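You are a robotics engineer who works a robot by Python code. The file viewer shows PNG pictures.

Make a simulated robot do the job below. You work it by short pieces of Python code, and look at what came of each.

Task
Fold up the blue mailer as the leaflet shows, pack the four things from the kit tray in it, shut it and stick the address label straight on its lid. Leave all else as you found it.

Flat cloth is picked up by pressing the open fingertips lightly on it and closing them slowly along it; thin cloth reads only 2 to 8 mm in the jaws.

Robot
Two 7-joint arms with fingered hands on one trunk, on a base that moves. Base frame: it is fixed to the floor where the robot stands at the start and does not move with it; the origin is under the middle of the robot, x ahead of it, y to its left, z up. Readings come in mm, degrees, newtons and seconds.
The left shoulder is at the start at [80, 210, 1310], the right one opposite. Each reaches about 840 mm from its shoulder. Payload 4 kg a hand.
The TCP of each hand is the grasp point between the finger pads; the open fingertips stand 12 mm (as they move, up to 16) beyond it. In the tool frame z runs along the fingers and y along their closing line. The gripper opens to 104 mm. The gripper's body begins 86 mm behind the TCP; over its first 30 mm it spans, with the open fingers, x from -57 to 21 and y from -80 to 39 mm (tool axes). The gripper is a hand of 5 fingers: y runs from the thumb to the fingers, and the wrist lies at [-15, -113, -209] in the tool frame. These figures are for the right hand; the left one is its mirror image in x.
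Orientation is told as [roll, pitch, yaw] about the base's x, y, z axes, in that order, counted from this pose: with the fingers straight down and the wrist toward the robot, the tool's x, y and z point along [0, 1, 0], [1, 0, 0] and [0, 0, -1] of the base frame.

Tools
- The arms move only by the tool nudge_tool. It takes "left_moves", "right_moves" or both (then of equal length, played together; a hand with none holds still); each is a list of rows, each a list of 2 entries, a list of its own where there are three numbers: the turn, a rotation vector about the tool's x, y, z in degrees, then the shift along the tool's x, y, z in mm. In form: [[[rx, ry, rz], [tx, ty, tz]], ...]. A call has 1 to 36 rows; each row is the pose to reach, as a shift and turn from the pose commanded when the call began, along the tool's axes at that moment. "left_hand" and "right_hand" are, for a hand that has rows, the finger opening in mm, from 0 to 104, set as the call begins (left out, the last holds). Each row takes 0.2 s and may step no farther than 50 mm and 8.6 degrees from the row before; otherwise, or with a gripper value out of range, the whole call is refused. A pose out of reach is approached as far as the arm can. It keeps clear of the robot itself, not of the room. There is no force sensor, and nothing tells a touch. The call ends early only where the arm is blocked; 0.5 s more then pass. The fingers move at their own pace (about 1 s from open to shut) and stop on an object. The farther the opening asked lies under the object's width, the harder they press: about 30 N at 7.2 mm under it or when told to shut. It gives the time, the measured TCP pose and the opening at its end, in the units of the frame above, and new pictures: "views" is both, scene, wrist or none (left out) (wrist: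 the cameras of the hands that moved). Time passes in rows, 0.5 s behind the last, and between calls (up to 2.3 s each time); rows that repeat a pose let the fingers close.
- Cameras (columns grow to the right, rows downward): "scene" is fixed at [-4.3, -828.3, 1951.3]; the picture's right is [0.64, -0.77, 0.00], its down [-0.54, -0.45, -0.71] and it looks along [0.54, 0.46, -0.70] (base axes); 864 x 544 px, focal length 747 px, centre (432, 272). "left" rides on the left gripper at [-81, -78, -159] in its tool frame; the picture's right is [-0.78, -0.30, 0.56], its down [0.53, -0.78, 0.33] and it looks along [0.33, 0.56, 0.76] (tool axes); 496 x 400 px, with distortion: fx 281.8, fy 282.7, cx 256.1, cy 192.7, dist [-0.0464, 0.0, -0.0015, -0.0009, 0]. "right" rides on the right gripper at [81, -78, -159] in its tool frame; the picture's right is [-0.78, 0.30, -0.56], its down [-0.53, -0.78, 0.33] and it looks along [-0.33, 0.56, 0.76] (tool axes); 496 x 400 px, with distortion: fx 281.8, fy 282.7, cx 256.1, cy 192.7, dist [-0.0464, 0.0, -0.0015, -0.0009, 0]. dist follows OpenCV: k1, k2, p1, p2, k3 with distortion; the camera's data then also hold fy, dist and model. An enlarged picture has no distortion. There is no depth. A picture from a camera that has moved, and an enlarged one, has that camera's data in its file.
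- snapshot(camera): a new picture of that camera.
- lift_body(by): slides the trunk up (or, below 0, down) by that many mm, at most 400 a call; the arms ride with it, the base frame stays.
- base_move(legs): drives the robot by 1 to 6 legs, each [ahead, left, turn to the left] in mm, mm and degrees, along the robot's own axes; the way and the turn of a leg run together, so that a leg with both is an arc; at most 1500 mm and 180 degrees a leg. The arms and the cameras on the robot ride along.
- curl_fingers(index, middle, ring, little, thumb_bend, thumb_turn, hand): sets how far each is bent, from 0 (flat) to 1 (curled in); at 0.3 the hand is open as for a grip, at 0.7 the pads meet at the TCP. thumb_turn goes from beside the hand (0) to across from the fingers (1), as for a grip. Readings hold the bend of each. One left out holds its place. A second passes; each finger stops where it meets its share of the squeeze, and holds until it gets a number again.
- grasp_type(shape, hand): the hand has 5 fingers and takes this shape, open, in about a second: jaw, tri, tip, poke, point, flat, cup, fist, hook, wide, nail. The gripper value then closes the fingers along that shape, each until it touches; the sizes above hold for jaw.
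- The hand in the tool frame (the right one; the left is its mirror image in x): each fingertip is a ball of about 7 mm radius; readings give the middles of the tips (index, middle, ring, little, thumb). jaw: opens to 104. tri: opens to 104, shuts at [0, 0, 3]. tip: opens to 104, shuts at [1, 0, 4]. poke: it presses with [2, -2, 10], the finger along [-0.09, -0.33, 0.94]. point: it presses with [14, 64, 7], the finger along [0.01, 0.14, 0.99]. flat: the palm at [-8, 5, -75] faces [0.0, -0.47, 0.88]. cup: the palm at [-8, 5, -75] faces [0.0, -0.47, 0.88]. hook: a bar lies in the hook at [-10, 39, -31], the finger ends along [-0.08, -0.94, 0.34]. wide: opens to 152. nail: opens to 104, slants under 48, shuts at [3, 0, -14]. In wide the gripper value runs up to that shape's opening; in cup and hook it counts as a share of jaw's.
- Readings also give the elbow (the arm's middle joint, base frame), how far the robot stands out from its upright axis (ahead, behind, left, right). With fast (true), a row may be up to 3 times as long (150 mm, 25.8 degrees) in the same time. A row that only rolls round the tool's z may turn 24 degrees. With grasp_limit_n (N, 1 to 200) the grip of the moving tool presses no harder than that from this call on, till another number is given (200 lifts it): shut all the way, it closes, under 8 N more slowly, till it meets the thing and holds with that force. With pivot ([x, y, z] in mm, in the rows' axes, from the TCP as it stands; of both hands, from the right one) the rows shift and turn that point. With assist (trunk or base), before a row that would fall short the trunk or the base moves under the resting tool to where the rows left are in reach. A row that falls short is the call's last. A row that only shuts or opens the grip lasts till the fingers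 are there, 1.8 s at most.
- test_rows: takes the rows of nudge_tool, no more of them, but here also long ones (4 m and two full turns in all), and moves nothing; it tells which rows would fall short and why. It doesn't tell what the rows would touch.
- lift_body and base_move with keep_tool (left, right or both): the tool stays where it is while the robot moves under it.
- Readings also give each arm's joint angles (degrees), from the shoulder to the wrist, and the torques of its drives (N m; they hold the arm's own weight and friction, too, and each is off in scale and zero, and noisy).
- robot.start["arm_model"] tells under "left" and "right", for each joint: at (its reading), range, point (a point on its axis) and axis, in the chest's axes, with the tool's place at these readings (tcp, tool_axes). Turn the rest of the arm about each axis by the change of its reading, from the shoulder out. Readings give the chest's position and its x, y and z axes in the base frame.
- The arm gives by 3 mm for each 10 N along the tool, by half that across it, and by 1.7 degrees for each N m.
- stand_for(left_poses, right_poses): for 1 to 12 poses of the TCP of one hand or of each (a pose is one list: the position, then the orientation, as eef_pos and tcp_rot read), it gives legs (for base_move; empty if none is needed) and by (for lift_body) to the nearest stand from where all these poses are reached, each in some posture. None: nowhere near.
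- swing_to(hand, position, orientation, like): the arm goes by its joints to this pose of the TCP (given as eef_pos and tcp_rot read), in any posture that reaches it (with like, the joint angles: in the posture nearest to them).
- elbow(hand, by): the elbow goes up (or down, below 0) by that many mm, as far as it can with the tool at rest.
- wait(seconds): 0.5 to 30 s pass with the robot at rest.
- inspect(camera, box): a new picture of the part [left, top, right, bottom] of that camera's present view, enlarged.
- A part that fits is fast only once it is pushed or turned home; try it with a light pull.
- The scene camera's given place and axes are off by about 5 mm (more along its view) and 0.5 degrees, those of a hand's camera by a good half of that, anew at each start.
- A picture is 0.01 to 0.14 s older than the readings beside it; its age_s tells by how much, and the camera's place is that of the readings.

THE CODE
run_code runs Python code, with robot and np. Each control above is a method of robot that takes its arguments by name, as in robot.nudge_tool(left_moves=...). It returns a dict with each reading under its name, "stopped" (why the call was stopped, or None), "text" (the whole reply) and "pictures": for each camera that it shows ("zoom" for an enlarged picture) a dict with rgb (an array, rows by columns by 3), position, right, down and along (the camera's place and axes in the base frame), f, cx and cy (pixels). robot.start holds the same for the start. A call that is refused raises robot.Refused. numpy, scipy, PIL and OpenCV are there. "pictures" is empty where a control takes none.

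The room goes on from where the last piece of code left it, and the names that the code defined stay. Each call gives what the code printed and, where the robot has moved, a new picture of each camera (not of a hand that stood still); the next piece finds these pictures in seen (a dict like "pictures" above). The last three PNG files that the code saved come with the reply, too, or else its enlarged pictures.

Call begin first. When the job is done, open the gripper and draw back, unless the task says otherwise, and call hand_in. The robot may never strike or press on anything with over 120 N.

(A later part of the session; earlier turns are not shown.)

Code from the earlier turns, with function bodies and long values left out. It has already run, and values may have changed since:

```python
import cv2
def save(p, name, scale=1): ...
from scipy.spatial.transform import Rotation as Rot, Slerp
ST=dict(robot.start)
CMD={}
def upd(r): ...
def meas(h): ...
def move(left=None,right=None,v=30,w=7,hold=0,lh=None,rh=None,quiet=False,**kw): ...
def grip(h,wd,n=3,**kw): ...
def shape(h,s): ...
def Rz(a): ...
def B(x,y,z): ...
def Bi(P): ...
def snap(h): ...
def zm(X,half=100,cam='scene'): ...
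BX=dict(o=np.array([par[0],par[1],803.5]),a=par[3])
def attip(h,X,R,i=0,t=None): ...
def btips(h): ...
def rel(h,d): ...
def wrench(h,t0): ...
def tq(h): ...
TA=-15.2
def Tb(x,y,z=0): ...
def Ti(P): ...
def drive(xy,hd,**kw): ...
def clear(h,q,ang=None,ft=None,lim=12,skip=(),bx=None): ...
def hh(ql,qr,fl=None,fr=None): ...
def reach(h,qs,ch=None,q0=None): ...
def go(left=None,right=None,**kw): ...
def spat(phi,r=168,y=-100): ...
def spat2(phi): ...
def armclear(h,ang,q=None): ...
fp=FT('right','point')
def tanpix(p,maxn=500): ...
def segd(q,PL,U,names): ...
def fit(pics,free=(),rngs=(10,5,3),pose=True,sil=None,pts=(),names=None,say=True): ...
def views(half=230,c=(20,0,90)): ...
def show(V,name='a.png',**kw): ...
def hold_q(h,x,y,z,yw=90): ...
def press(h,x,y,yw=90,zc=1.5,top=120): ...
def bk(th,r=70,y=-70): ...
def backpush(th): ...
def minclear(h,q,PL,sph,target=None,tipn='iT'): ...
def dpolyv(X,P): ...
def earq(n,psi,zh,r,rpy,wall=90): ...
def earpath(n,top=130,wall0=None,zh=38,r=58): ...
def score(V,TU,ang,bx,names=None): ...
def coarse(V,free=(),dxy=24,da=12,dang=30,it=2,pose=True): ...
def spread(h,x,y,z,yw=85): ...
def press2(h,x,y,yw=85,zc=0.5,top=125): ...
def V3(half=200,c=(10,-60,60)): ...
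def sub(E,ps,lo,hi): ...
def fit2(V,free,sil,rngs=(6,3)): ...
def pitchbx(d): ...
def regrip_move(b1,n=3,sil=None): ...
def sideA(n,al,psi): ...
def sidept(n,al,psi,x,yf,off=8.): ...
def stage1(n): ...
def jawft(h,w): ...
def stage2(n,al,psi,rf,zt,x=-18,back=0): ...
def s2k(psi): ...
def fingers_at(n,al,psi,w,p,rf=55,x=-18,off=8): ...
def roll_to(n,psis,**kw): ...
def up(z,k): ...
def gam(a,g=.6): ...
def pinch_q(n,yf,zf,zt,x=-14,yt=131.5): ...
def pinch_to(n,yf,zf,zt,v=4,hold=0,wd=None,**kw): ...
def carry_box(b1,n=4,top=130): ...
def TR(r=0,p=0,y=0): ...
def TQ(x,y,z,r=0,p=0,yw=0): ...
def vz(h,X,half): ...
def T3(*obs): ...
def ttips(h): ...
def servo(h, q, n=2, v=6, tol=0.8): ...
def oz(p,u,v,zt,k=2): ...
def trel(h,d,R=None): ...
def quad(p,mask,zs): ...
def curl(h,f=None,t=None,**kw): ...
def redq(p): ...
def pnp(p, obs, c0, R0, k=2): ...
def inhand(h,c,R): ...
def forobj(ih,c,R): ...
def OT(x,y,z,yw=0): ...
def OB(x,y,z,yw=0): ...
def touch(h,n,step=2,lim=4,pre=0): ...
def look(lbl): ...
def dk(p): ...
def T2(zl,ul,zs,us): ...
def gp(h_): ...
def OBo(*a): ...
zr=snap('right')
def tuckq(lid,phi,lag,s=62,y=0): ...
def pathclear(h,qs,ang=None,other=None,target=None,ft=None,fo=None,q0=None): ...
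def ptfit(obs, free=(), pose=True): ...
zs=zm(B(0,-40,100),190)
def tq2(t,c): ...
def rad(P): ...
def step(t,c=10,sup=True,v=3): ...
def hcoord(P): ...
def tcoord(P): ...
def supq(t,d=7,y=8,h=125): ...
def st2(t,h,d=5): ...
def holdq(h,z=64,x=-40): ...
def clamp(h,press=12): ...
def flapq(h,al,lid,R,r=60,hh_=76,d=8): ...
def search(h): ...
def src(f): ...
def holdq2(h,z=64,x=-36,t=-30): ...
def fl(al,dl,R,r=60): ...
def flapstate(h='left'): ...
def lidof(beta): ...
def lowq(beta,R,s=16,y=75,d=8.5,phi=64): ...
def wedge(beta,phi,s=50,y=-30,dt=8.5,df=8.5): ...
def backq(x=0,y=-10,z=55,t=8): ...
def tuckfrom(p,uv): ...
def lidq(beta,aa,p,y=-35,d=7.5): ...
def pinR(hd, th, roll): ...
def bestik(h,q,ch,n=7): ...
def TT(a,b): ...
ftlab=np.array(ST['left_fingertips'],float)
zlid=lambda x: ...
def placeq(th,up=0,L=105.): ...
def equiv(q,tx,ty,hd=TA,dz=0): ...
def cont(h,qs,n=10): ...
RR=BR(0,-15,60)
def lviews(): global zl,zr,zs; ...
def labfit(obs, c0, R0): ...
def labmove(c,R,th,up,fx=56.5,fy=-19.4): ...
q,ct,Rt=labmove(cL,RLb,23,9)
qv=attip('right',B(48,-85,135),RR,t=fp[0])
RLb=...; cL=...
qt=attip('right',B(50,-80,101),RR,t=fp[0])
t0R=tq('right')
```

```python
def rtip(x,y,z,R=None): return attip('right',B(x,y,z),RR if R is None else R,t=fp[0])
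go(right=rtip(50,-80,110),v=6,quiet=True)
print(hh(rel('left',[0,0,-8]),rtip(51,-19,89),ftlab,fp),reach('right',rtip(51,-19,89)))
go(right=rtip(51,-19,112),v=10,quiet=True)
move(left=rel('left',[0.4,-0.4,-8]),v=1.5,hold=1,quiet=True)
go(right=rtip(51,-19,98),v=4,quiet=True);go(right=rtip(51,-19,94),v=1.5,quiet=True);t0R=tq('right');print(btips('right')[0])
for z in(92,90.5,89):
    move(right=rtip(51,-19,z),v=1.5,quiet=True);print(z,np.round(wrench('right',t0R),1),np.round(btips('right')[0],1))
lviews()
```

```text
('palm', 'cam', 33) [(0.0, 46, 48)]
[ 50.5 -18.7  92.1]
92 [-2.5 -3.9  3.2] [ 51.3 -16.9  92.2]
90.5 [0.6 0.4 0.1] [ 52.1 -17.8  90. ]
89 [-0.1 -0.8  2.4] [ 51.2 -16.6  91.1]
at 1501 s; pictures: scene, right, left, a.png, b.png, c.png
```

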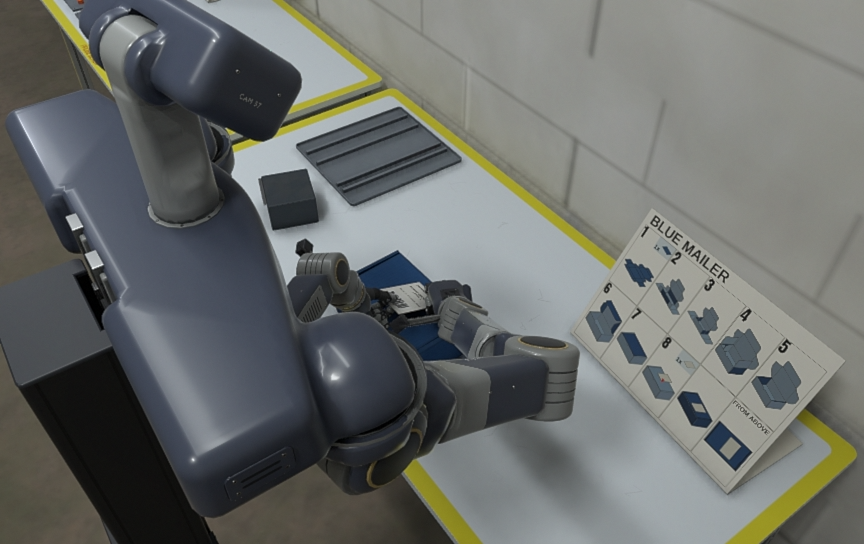

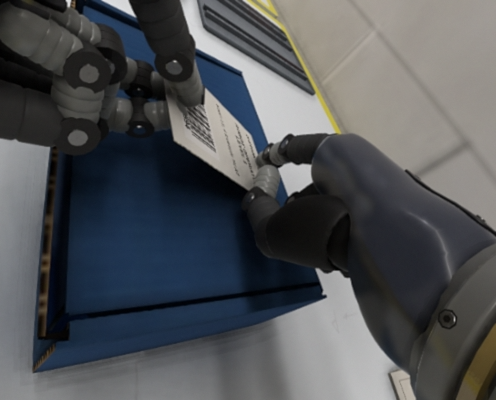

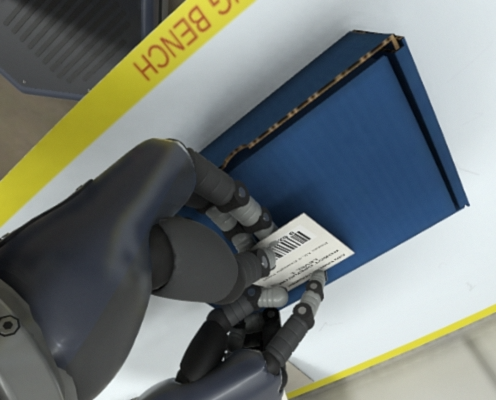

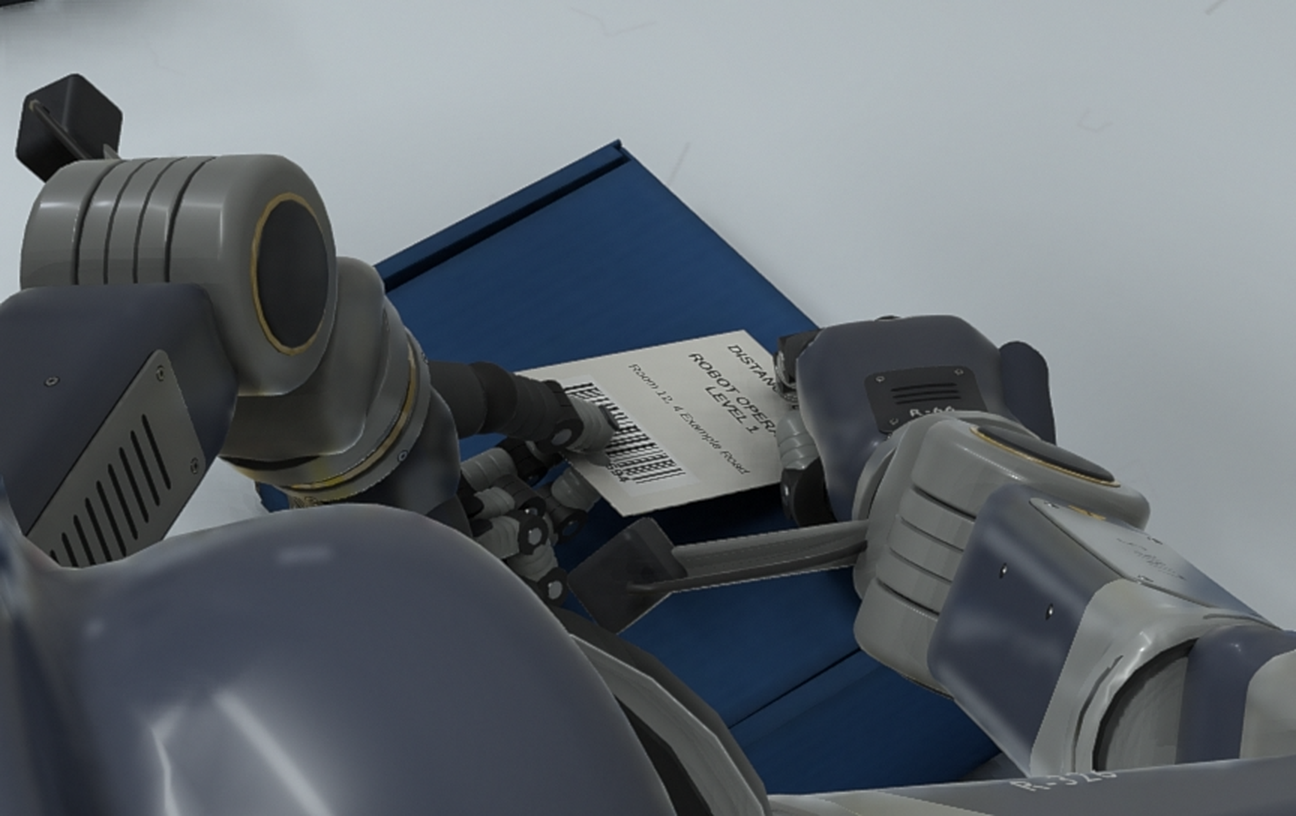

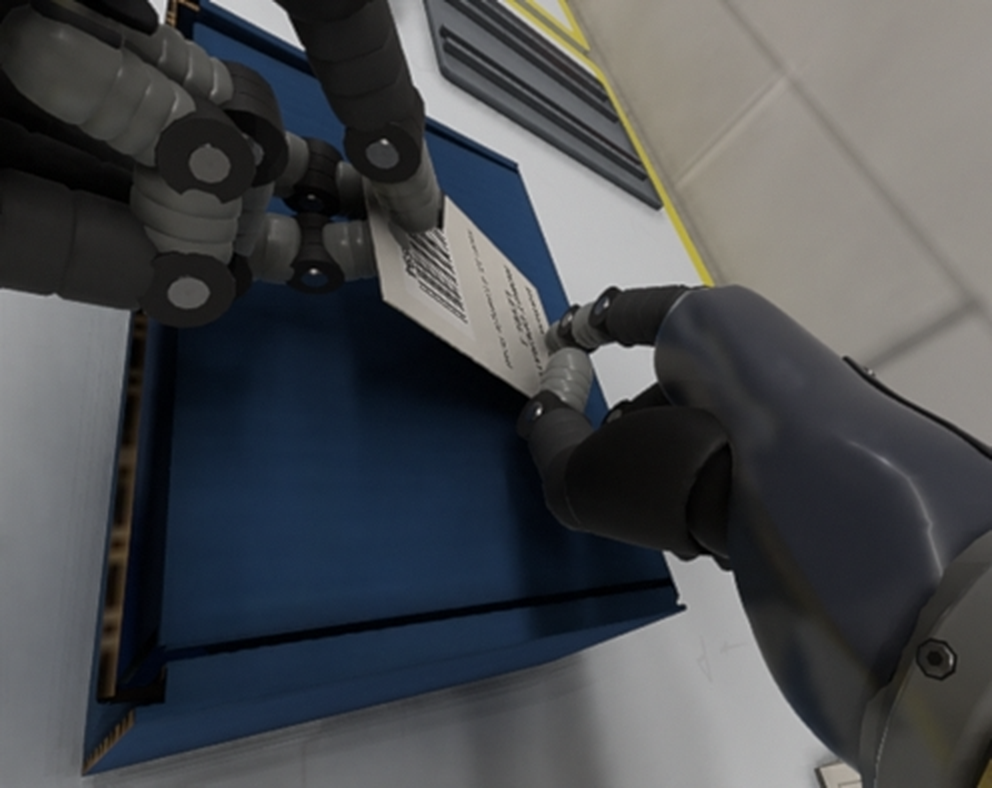

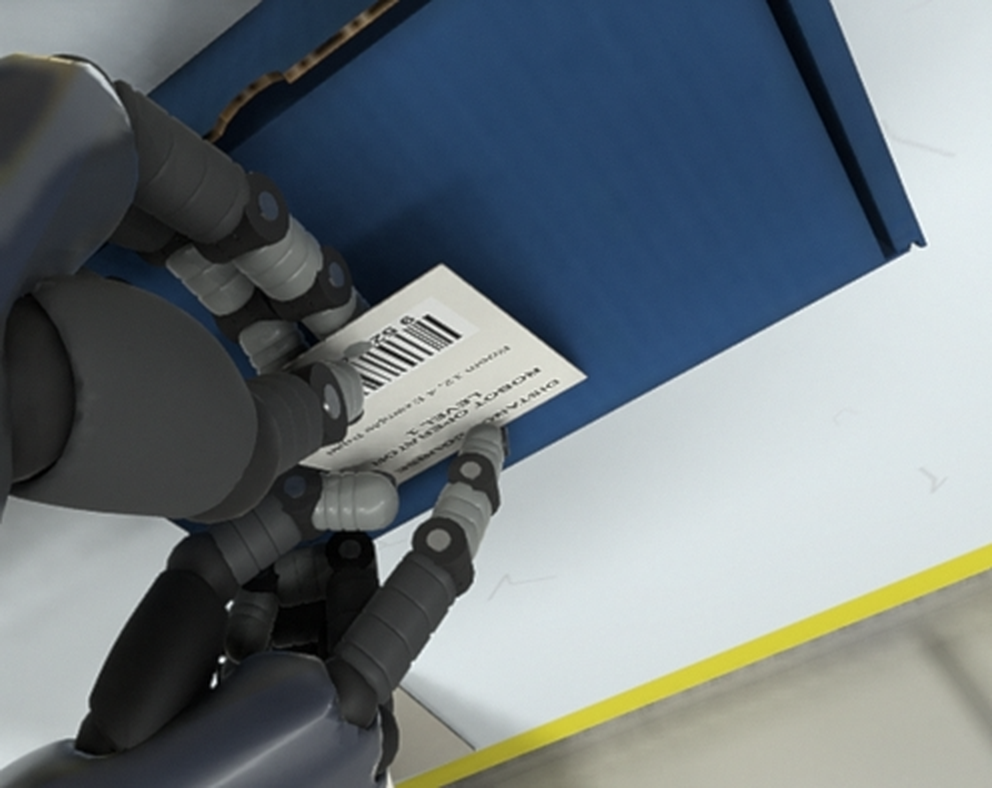

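```python
cL,RLb,xx=labfit([(zs,1.5,{'L1':(742,330),'L3':(622,516),'BLo':(619,140),'lBL':(634,158)}),
 (zr,2,{'L3':(385,300),'lFR':(161,646),'bFR':(83,773),'BRo':(686,607),'BLo':(516,163)}),
 (zl,2,{'L0':(441,264),'L1':(587,377),'lBL':(887,259),'BLo':(927,245)})],ct-[0,0,8],Rt)
print(ST['left_bend'],ST['right_bend'])
```

```text
res [-0.1  0.   0.4 -0.1 -0.2 -0.8 -0.1  0.9 -0.3 -0.2  0.2 -0.3 -0.2  0.8 -0.3 -0.7  0.8  0.3  0.  -0.  -0.   0.  -0.5  0.1  0.4 -0. ] 
cam offs [[-0.1, -0.8, -0.4], [-0.0, -1.5, -3.0], [-1.9, 1.9, -2.2]] box da 0.16
[[-48.5  18.8 130.7]
 [ 56.6  19.9  86.6]
 [ 57.5 -56.3  86.9]
 [-47.6 -57.4 131. ]]
far edge: skew 0.72 roll -0.20 mid [ 57.1 -18.2  86.8] long axis: yaw 0.64 tilt 22.8
[0.7, 0.71, 1.0, 1.0, 0.7, 1.0] [0.28, 1.0, 1.0, 1.0, 0.98, 0.87]
at 1501 s; pictures: none, as the robot has not moved
```

```python
move(right=rtip(50.5,-19,87.5),v=1,quiet=True)
curl('left',t=0.55)
z_a=zm(B(0,-10,100),125,'right')
move(left=[rel('left',[-8,0,-3]),rel('left',[-20,0,-3]),rel('left',[-45,0,0])],v=2,hold=2,quiet=True)
lviews()
```

```text
[[-9.0, 5.0, 5.0], [9.0, 3.0, 3.0], [25.0, -5.0, -65.0], [35.0, -5.0, -71.0], [2.0, -27.0, 3.0]] [0.69, 0.71, 1.0, 1.0, 0.58, 1.0] 18.5
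at 1508 s; pictures: scene, right, left, a.png, b.png, c.png
```

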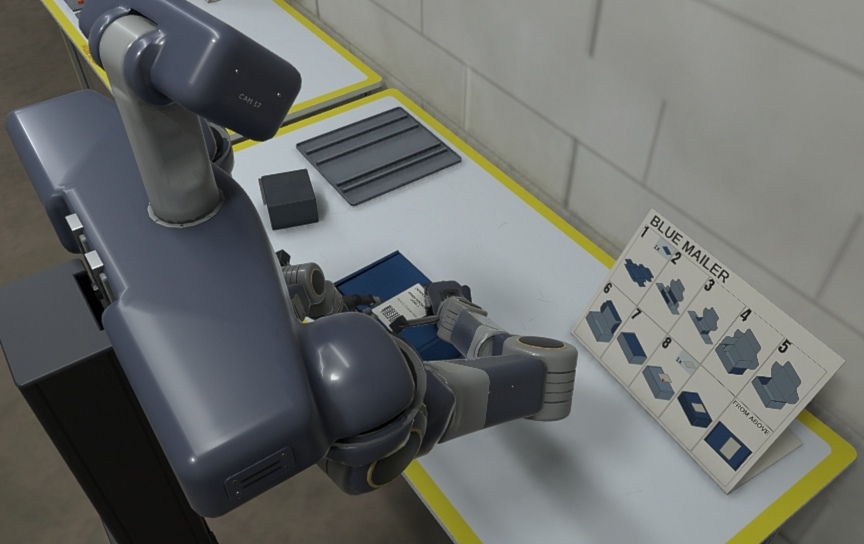

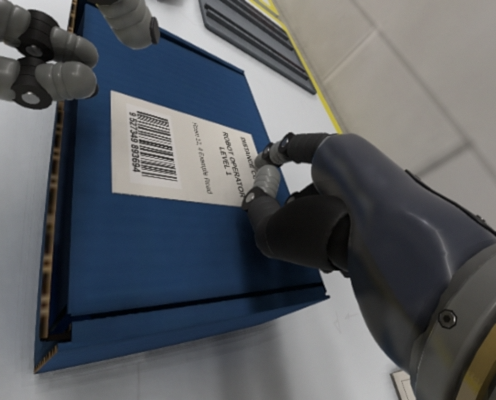

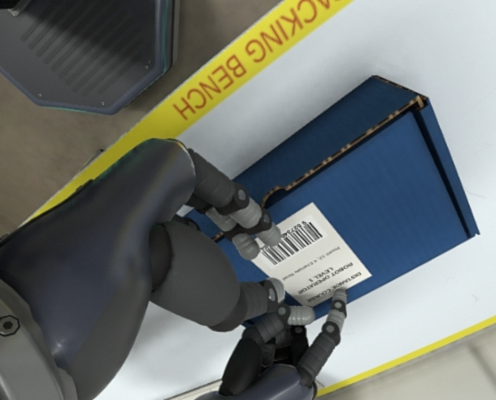

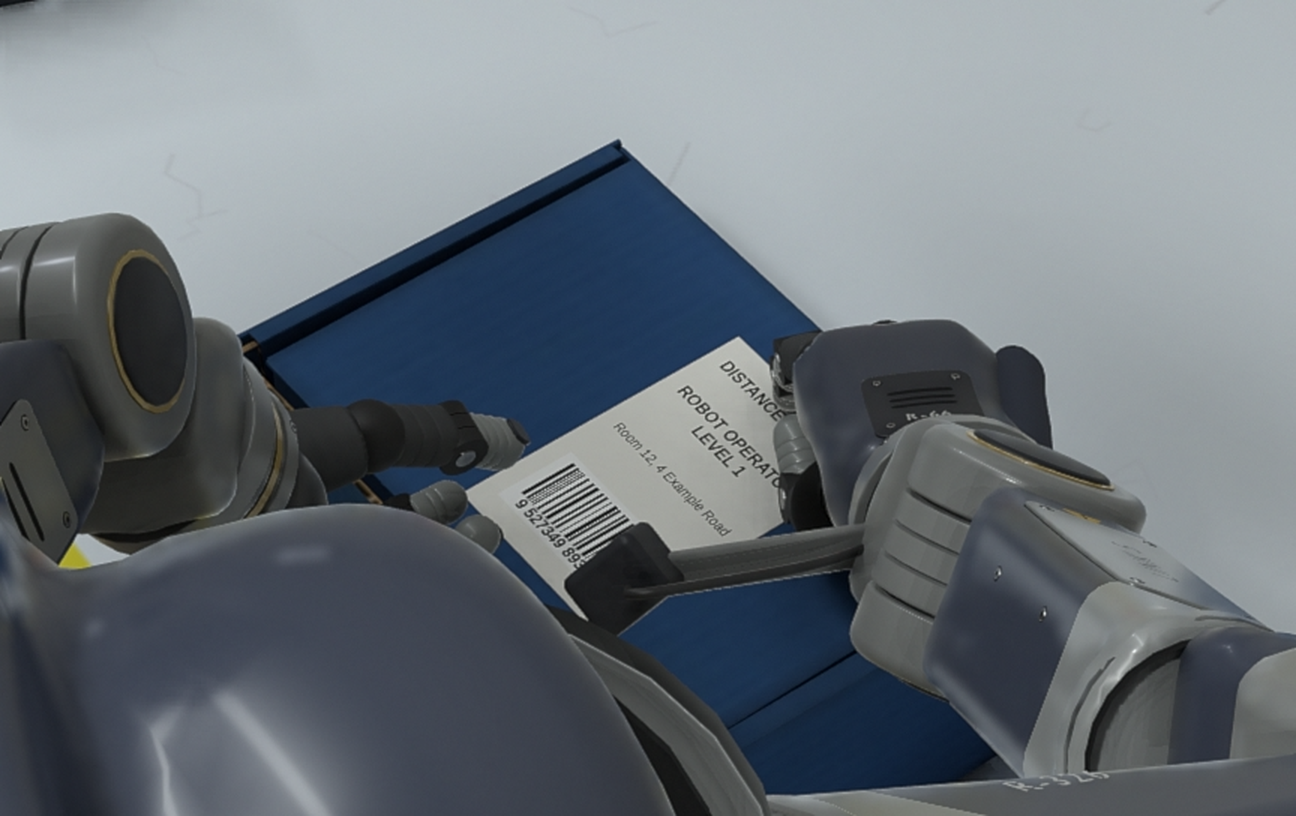

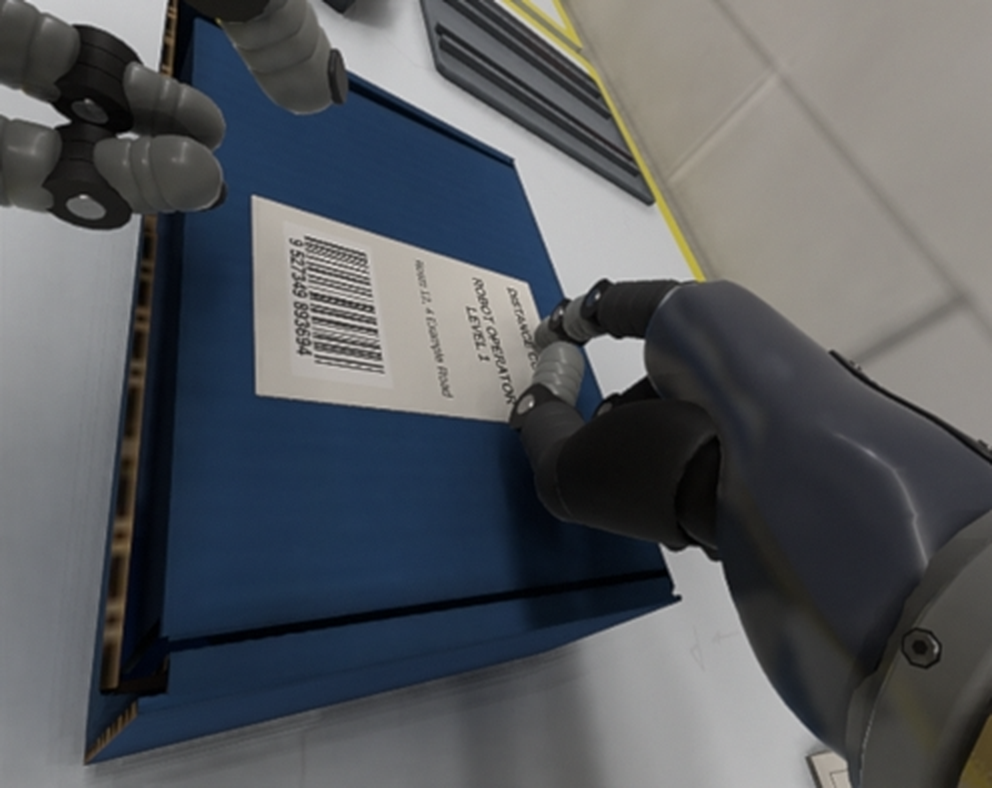

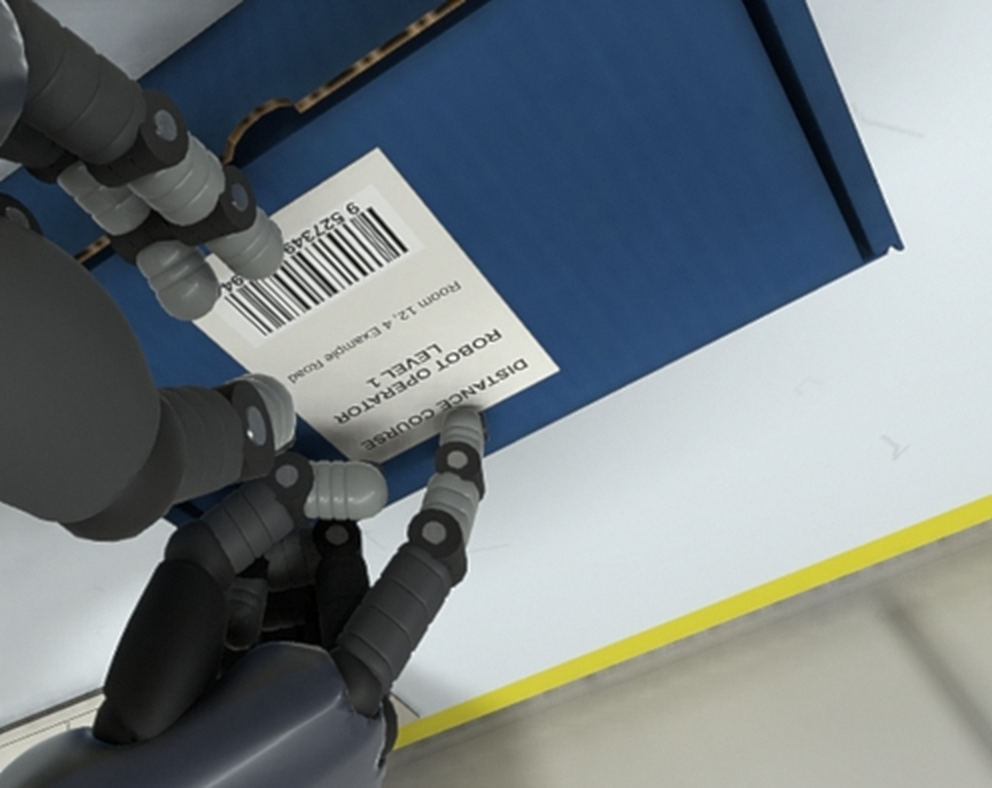

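```python
cL,RLb,xx=labfit([(zs,1.5,{'L1':(738,337),'L0':(462,491),'BLo':(619,140),'lBL':(634,158),'lFL':(268,358)}),
 (zr,2,{'L3':(256,395),'L0':(251,195),'L1':(529,281),'lFR':(163,637),'bFR':(85,765),'BRo':(682,598),'BLo':(513,159)}),
 (zl,2,{'L0':(378,147),'L1':(560,370),'lBL':(864,260),'BLo':(904,248)})],np.array([0,-19,85.]),np.eye(3))
q=(CMD['left'][0]+Rz(BX['a'])@np.array([0,110,70.]),pinR(BX['a']-10,15,180))
go(left=[rel('left',[0,10,25]),q],v=15,quiet=True)
```

```text
res [ 0.4 -0.6 -0.2  0.3  0.2 -0.4  0.3  1.3 -1.2 -0.3  0.1  0.1 -0.2 -0.4 -0.6  0.7  0.3  0.1 -0.1  0.2 -0.1 -0.5  0.5 -0.2 -0.1 -0.1  0.4  0.3 -0.5  0.   0.3
 -0.2] 
cam offs [[1.7, 0.8, -3.2], [0.7, -0.9, -3.0], [-1.9, -1.2, -3.1]] box da 0.21
[[-59.9  19.3  84.1]
 [ 54.   18.8  86.9]
 [ 53.7 -57.4  87.4]
 [-60.2 -56.9  84.6]]
far edge: skew -0.24 roll -0.35 mid [ 53.9 -19.3  87.1] long axis: yaw -0.23 tilt -1.4
at 1511 s; pictures: scene, right, left
```

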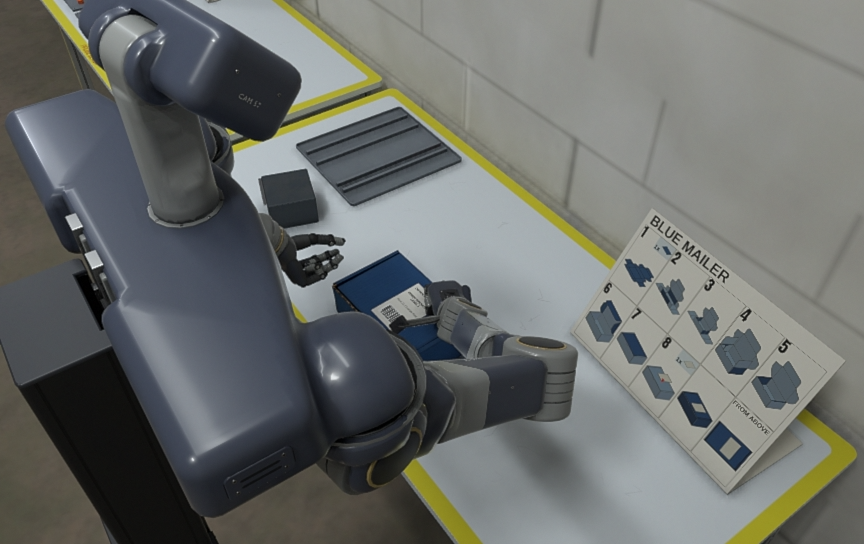

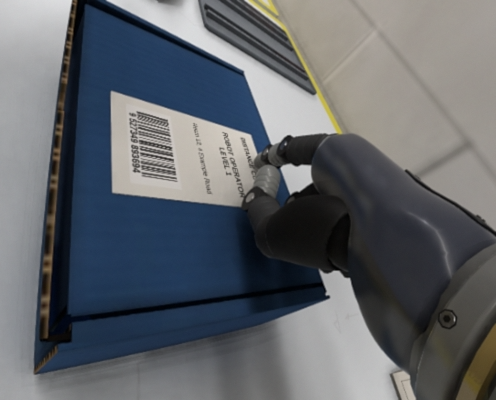

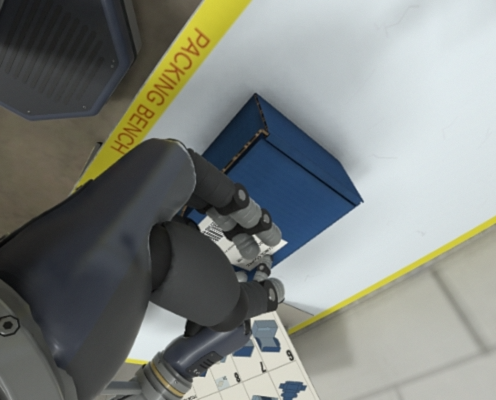

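```python
def press(x,y,lim=10,zmin=72,say=True,holdn=4):
    go(right=rtip(x,y,99),v=12,quiet=True);z0=88.5+(x-50)*.02
    move(right=rtip(x,y,z0+2),v=3,quiet=True);t0=tq('right');z=z0-3
    while z>zmin:
        move(right=rtip(x,y,z),v=2,quiet=True);w_=wrench('right',t0)
        if say: print('  %.1f'%z,np.round(w_,1),np.round(btips('right')[0],1))
        if w_[2]>lim: break
        z-=3
    move(right=CMD['right'],hold=holdn,quiet=True);w_=wrench('right',t0)
    print('pressed',x,y,'cmd z %.1f'%z,np.round(w_,1),np.round(btips('right')[0],1))
    move(right=rtip(x,y,99),v=4,quiet=True)
move(right=rtip(50.5,-19,99),v=2,quiet=True)
press(-3,-19)
zs=zm(B(0,0,90),135);save(zs,'a.png',1.5)
```

```text
84.4 [-0.8  0.1  2.6] [ -4.7 -19.   86. ]
  81.4 [-0.2 -0.2  5.8] [ -3.6 -17.4  84.6]
  78.4 [1.2 2.1 6. ] [ -2.9 -16.3  84. ]
  75.4 [-1.2 -1.3 12.9] [ -3.2 -17.1  84.6]
pressed -3 -19 cmd z 75.4 [ 1.   1.7 10.8] [ -1.3 -16.2  85.6]
at 1521 s; pictures: scene, right, a.png
```

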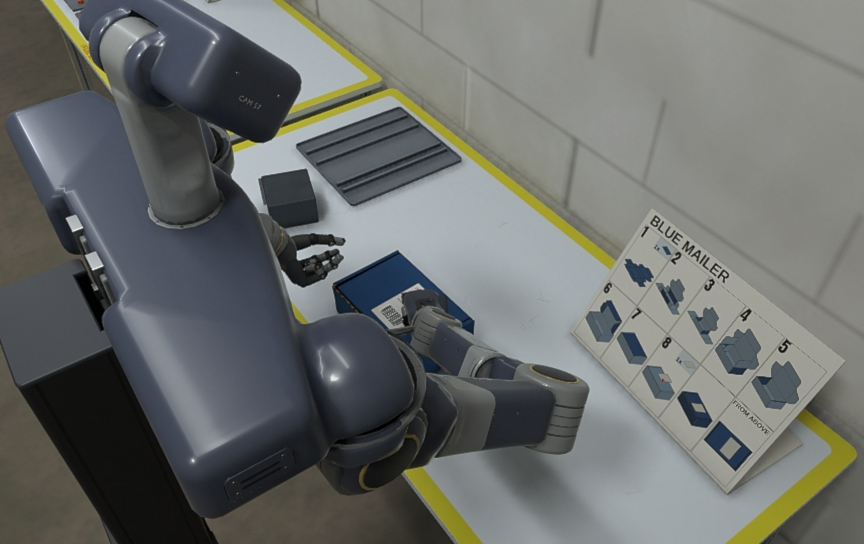

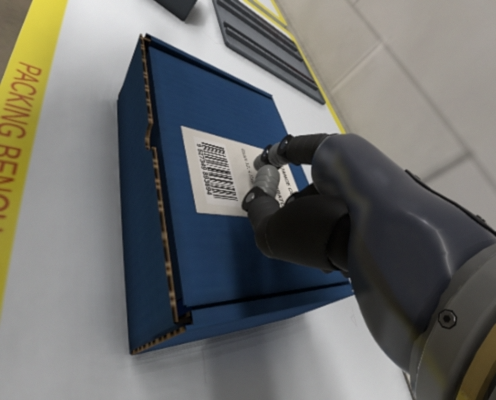

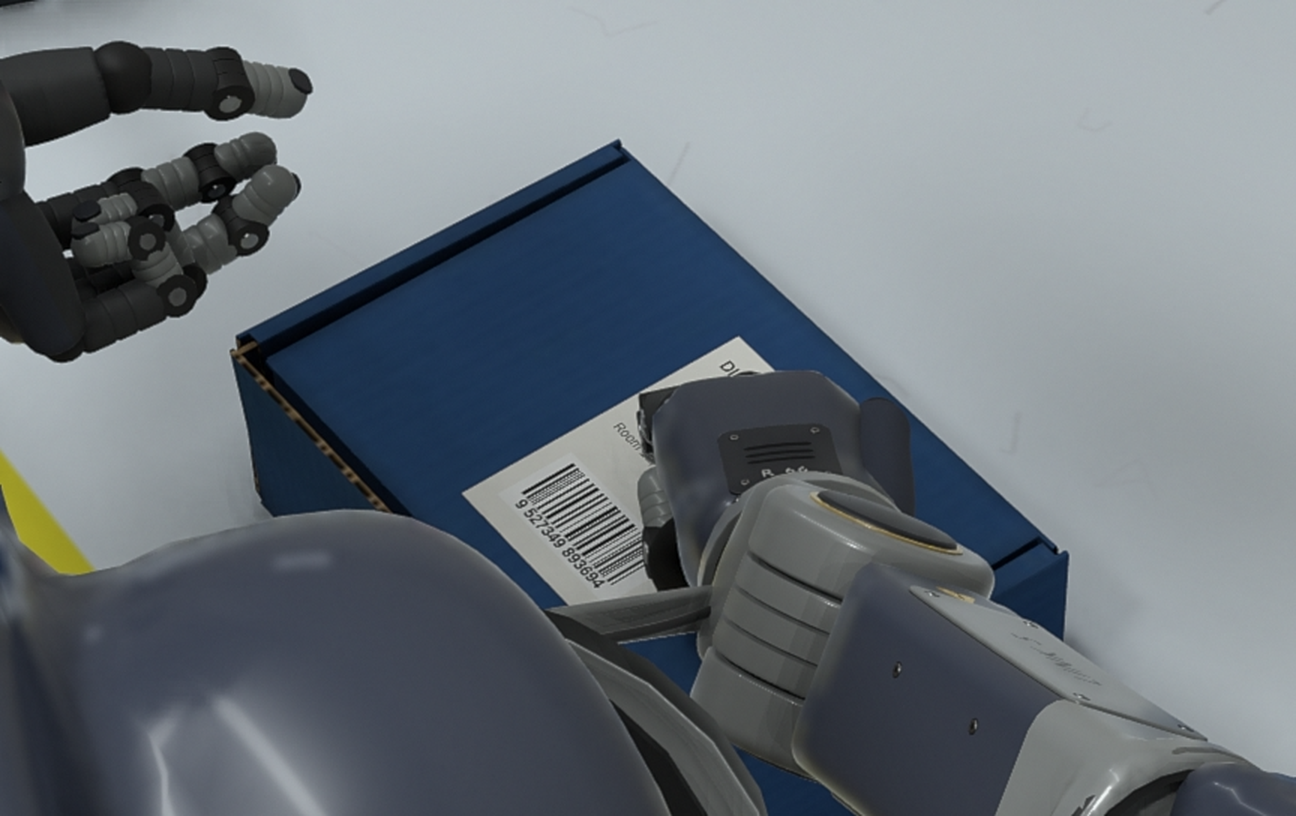

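```python
pts_=[(-47,-19),(-47,6),(-3,6),(40,6),(40,-19),(40,-46),(-3,-46),(-47,-46)]
print([ (reach('right',rtip(x,y,76))[0],hh(CMD['left'],rtip(x,y,99),None,fp)[2]) for x,y in pts_])
for x,y in pts_: press(x,y,lim=9,zmin=73,say=False,holdn=3)
go(right=rtip(-10,-90,170),v=15,quiet=True)
zs=zm(B(0,0,90),135);save(zs,'a.png',1.5);zr=zm(B(0,0,85),140,'right');save(zr,'b.png',2)
```

```text
[((0.0, 64, 66), 112), ((0.0, 60, 62), 90), ((0.0, 52, 54), 111), ((0.0, 41, 43), 140), ((0.0, 47, 49), 156), ((0.0, 51, 53), 175), ((0.0, 60, 62), 152), ((0.0, 68, 70), 135)]
pressed -47 -19 cmd z 71.6 [1.3 0.2 9.4] [-47.3 -16.8  82.2]
pressed -47 6 cmd z 77.6 [-0.8 -1.5  8.8] [-47.5   6.9  82.8]
pressed -3 6 cmd z 75.4 [-0.6  0.4 10.6] [-2.8  8.  84.2]
pressed 40 6 cmd z 73.3 [ 0.5  0.6 12.6] [41.2  8.2 85.8]
pressed 40 -19 cmd z 76.3 [-1.9 -2.1 12.2] [ 39.2 -18.2  85. ]
pressed 40 -46 cmd z 79.3 [-0.9  0.9  7.2] [ 38.6 -45.3  86.6]
pressed -3 -46 cmd z 72.4 [-1.  -0.2 10. ] [ -3.7 -45.   84.9]
pressed -47 -46 cmd z 74.6 [-0.6 -1.4 11.8] [-46.4 -44.7  81.9]
at 1591 s; pictures: scene, right, a.png, b.png
```

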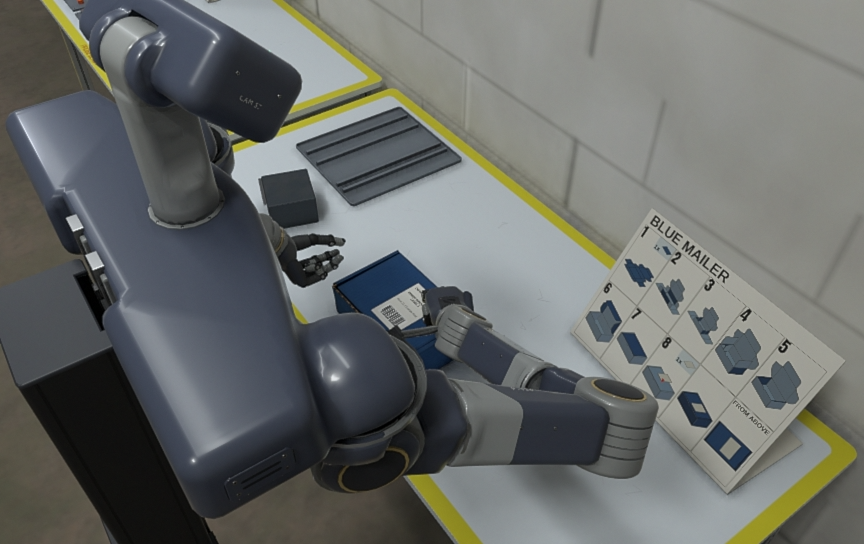

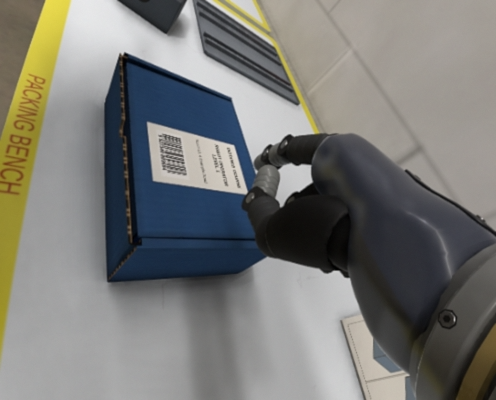

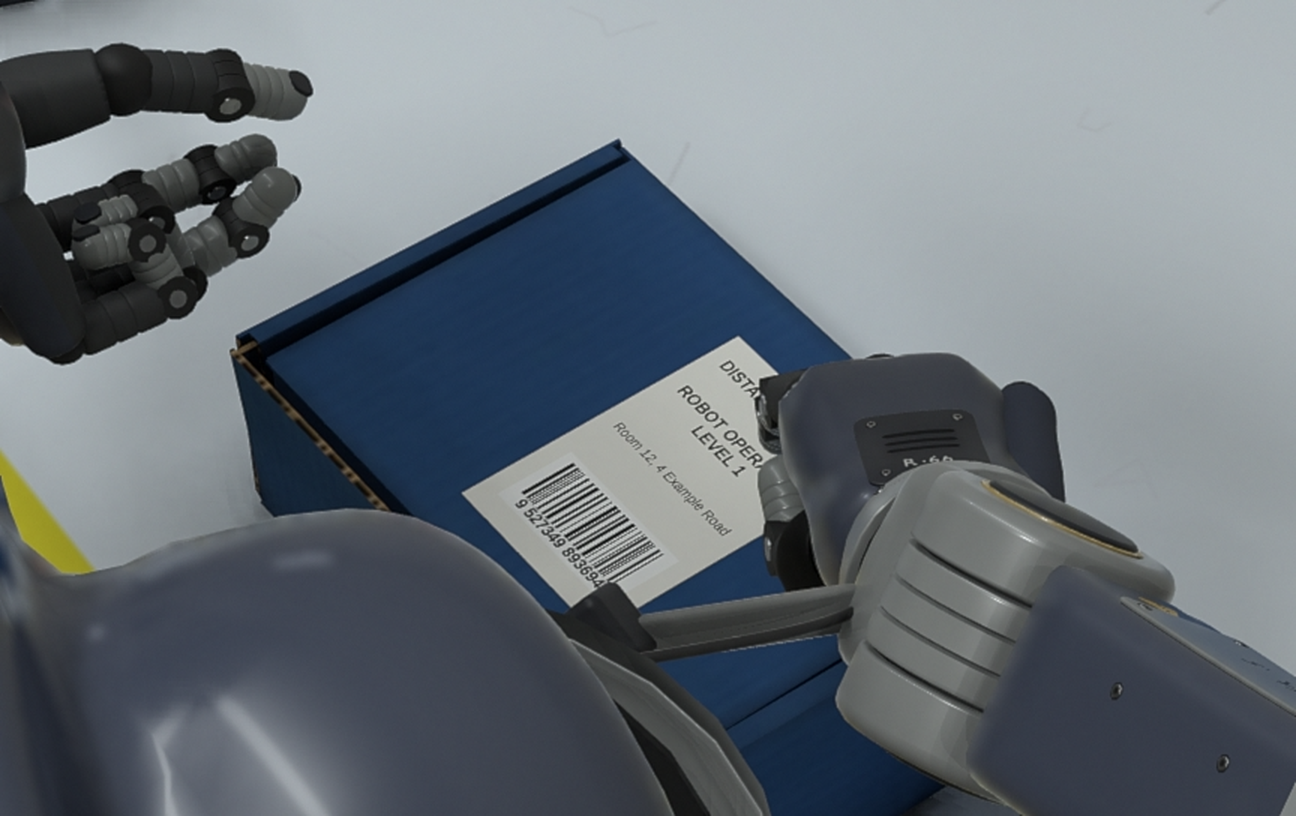

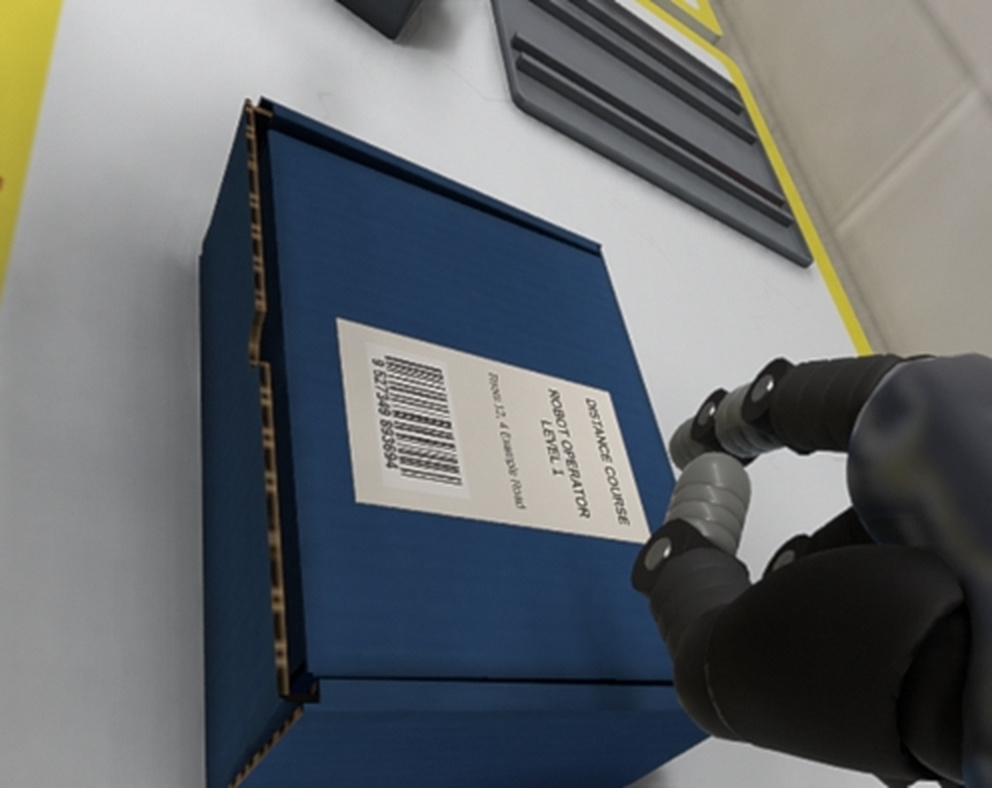

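```python
zs0=zs
go(right=rtip(-15,-19,99),v=15,quiet=True);move(right=rtip(-15,-19,81.5),v=3,quiet=True);t0R=tq('right')
move(right=rtip(-5,-19,81.7),v=1.5,quiet=True);print(np.round(wrench('right',t0R),1),btips('right')[0])
move(right=rtip(-5,-19,99),v=3,quiet=True)
go(right=rtip(-10,-90,170),v=15,quiet=True)
zs=zm(B(0,0,90),135)
def labpos(z):
    g=cv2.cvtColor(z['rgb'],cv2.COLOR_RGB2GRAY).astype(np.float32);o=[]
    for c in((738,337),(462,491),(619,140),(243,337)):
        p=np.float32([[(c[0]-.25)/1.5,(c[1]-.25)/1.5]]);cv2.cornerSubPix(g,p,(5,5),(-1,-1),(3,30,.01));o.append(np.round(p[0],2).tolist())
    return o
print(labpos(zs0));print(labpos(zs));save(zs,'a.png',1.5)
```

```text
[-1.2  2.3 -2. ] [ -7.1 -16.3  84.6]
[[491.7200012207031, 223.44000244140625], [307.1099853515625, 328.30999755859375], [412.19000244140625, 91.94999694824219], [161.8300018310547, 224.5]]
[[491.739990234375, 223.41000366210938], [307.1300048828125, 328.29998779296875], [412.20001220703125, 91.94000244140625], [161.8300018310547, 224.5]]
at 1600 s; pictures: scene, right, a.png
```

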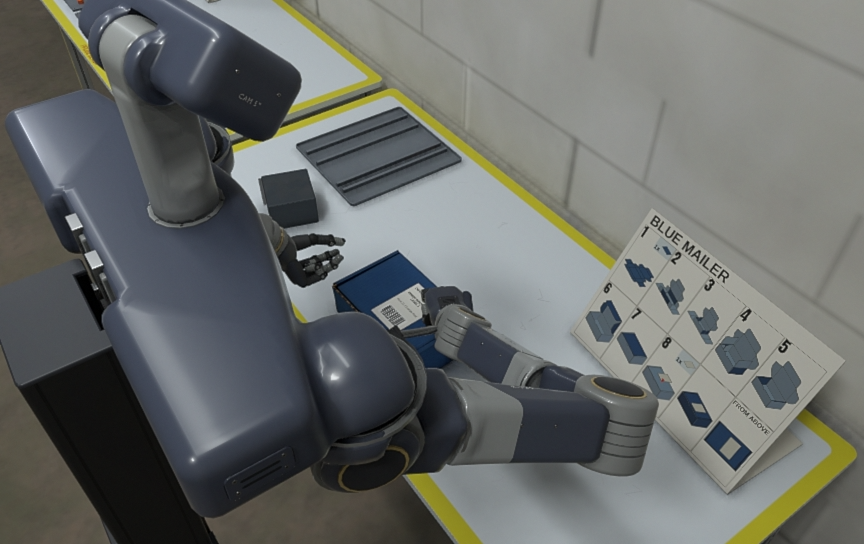

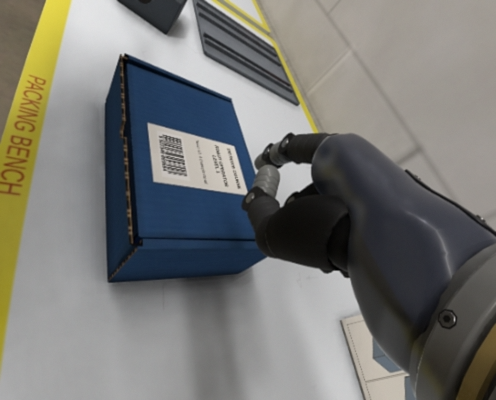

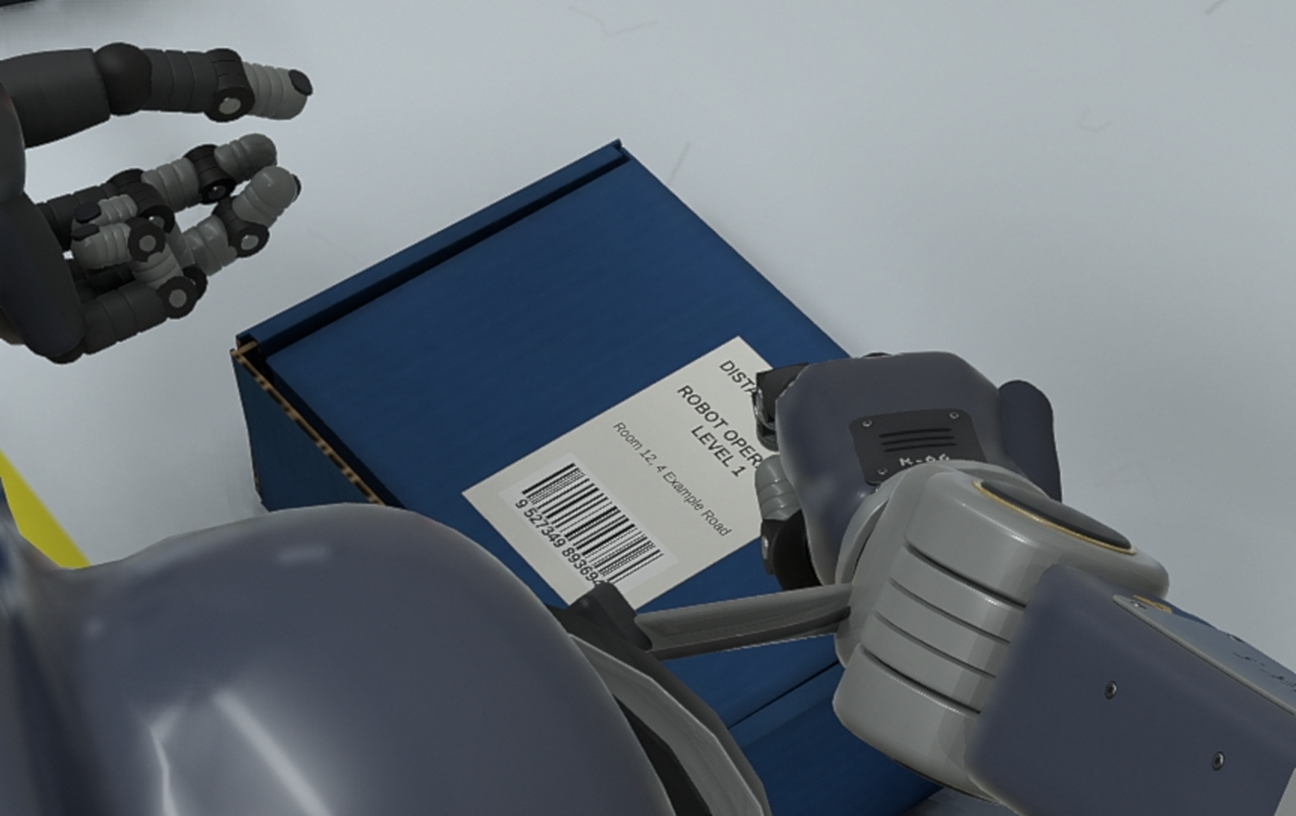

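```python
go(right=rel('right',[-40,-120,90]),left=rel('left',[0,40,40]),v=25,quiet=True)
shape('right','jaw');shape('left','jaw');grip('right',104,2,grasp_limit_n=200);grip('left',104,2,grasp_limit_n=200)
drive(Tb(-560,60)[:2],TA)
upd(robot.wait(seconds=10))
s1=snap('scene');s0=robot.start['pictures']['scene'] if 'pictures' in robot.start else robot.start['scene']
save(np.hstack([s0['rgb'],s1['rgb']]),'a.png')
zs=zm(B(0,0,90),135);print(labpos(zs));z=zm(B(0,0,55),140);save(z,'b.png',1.5)
print(Ti(meas('left')[0]),Ti(meas('right')[0]),ST['left_grip_width'],ST['right_grip_width'])
```

```text
robot [27.1, 130.2, -15.5] [-564.1   43.8]
[[491.760009765625, 223.39999389648438], [307.05999755859375, 328.3399963378906], [412.17999267578125, 91.94000244140625], [161.8300018310547, 224.5]]
[-221.   455.1  231.2] [-183.4   59.9  243.7] 96.8 100.8
at 1620 s; pictures: scene, right, left, a.png, b.png
```

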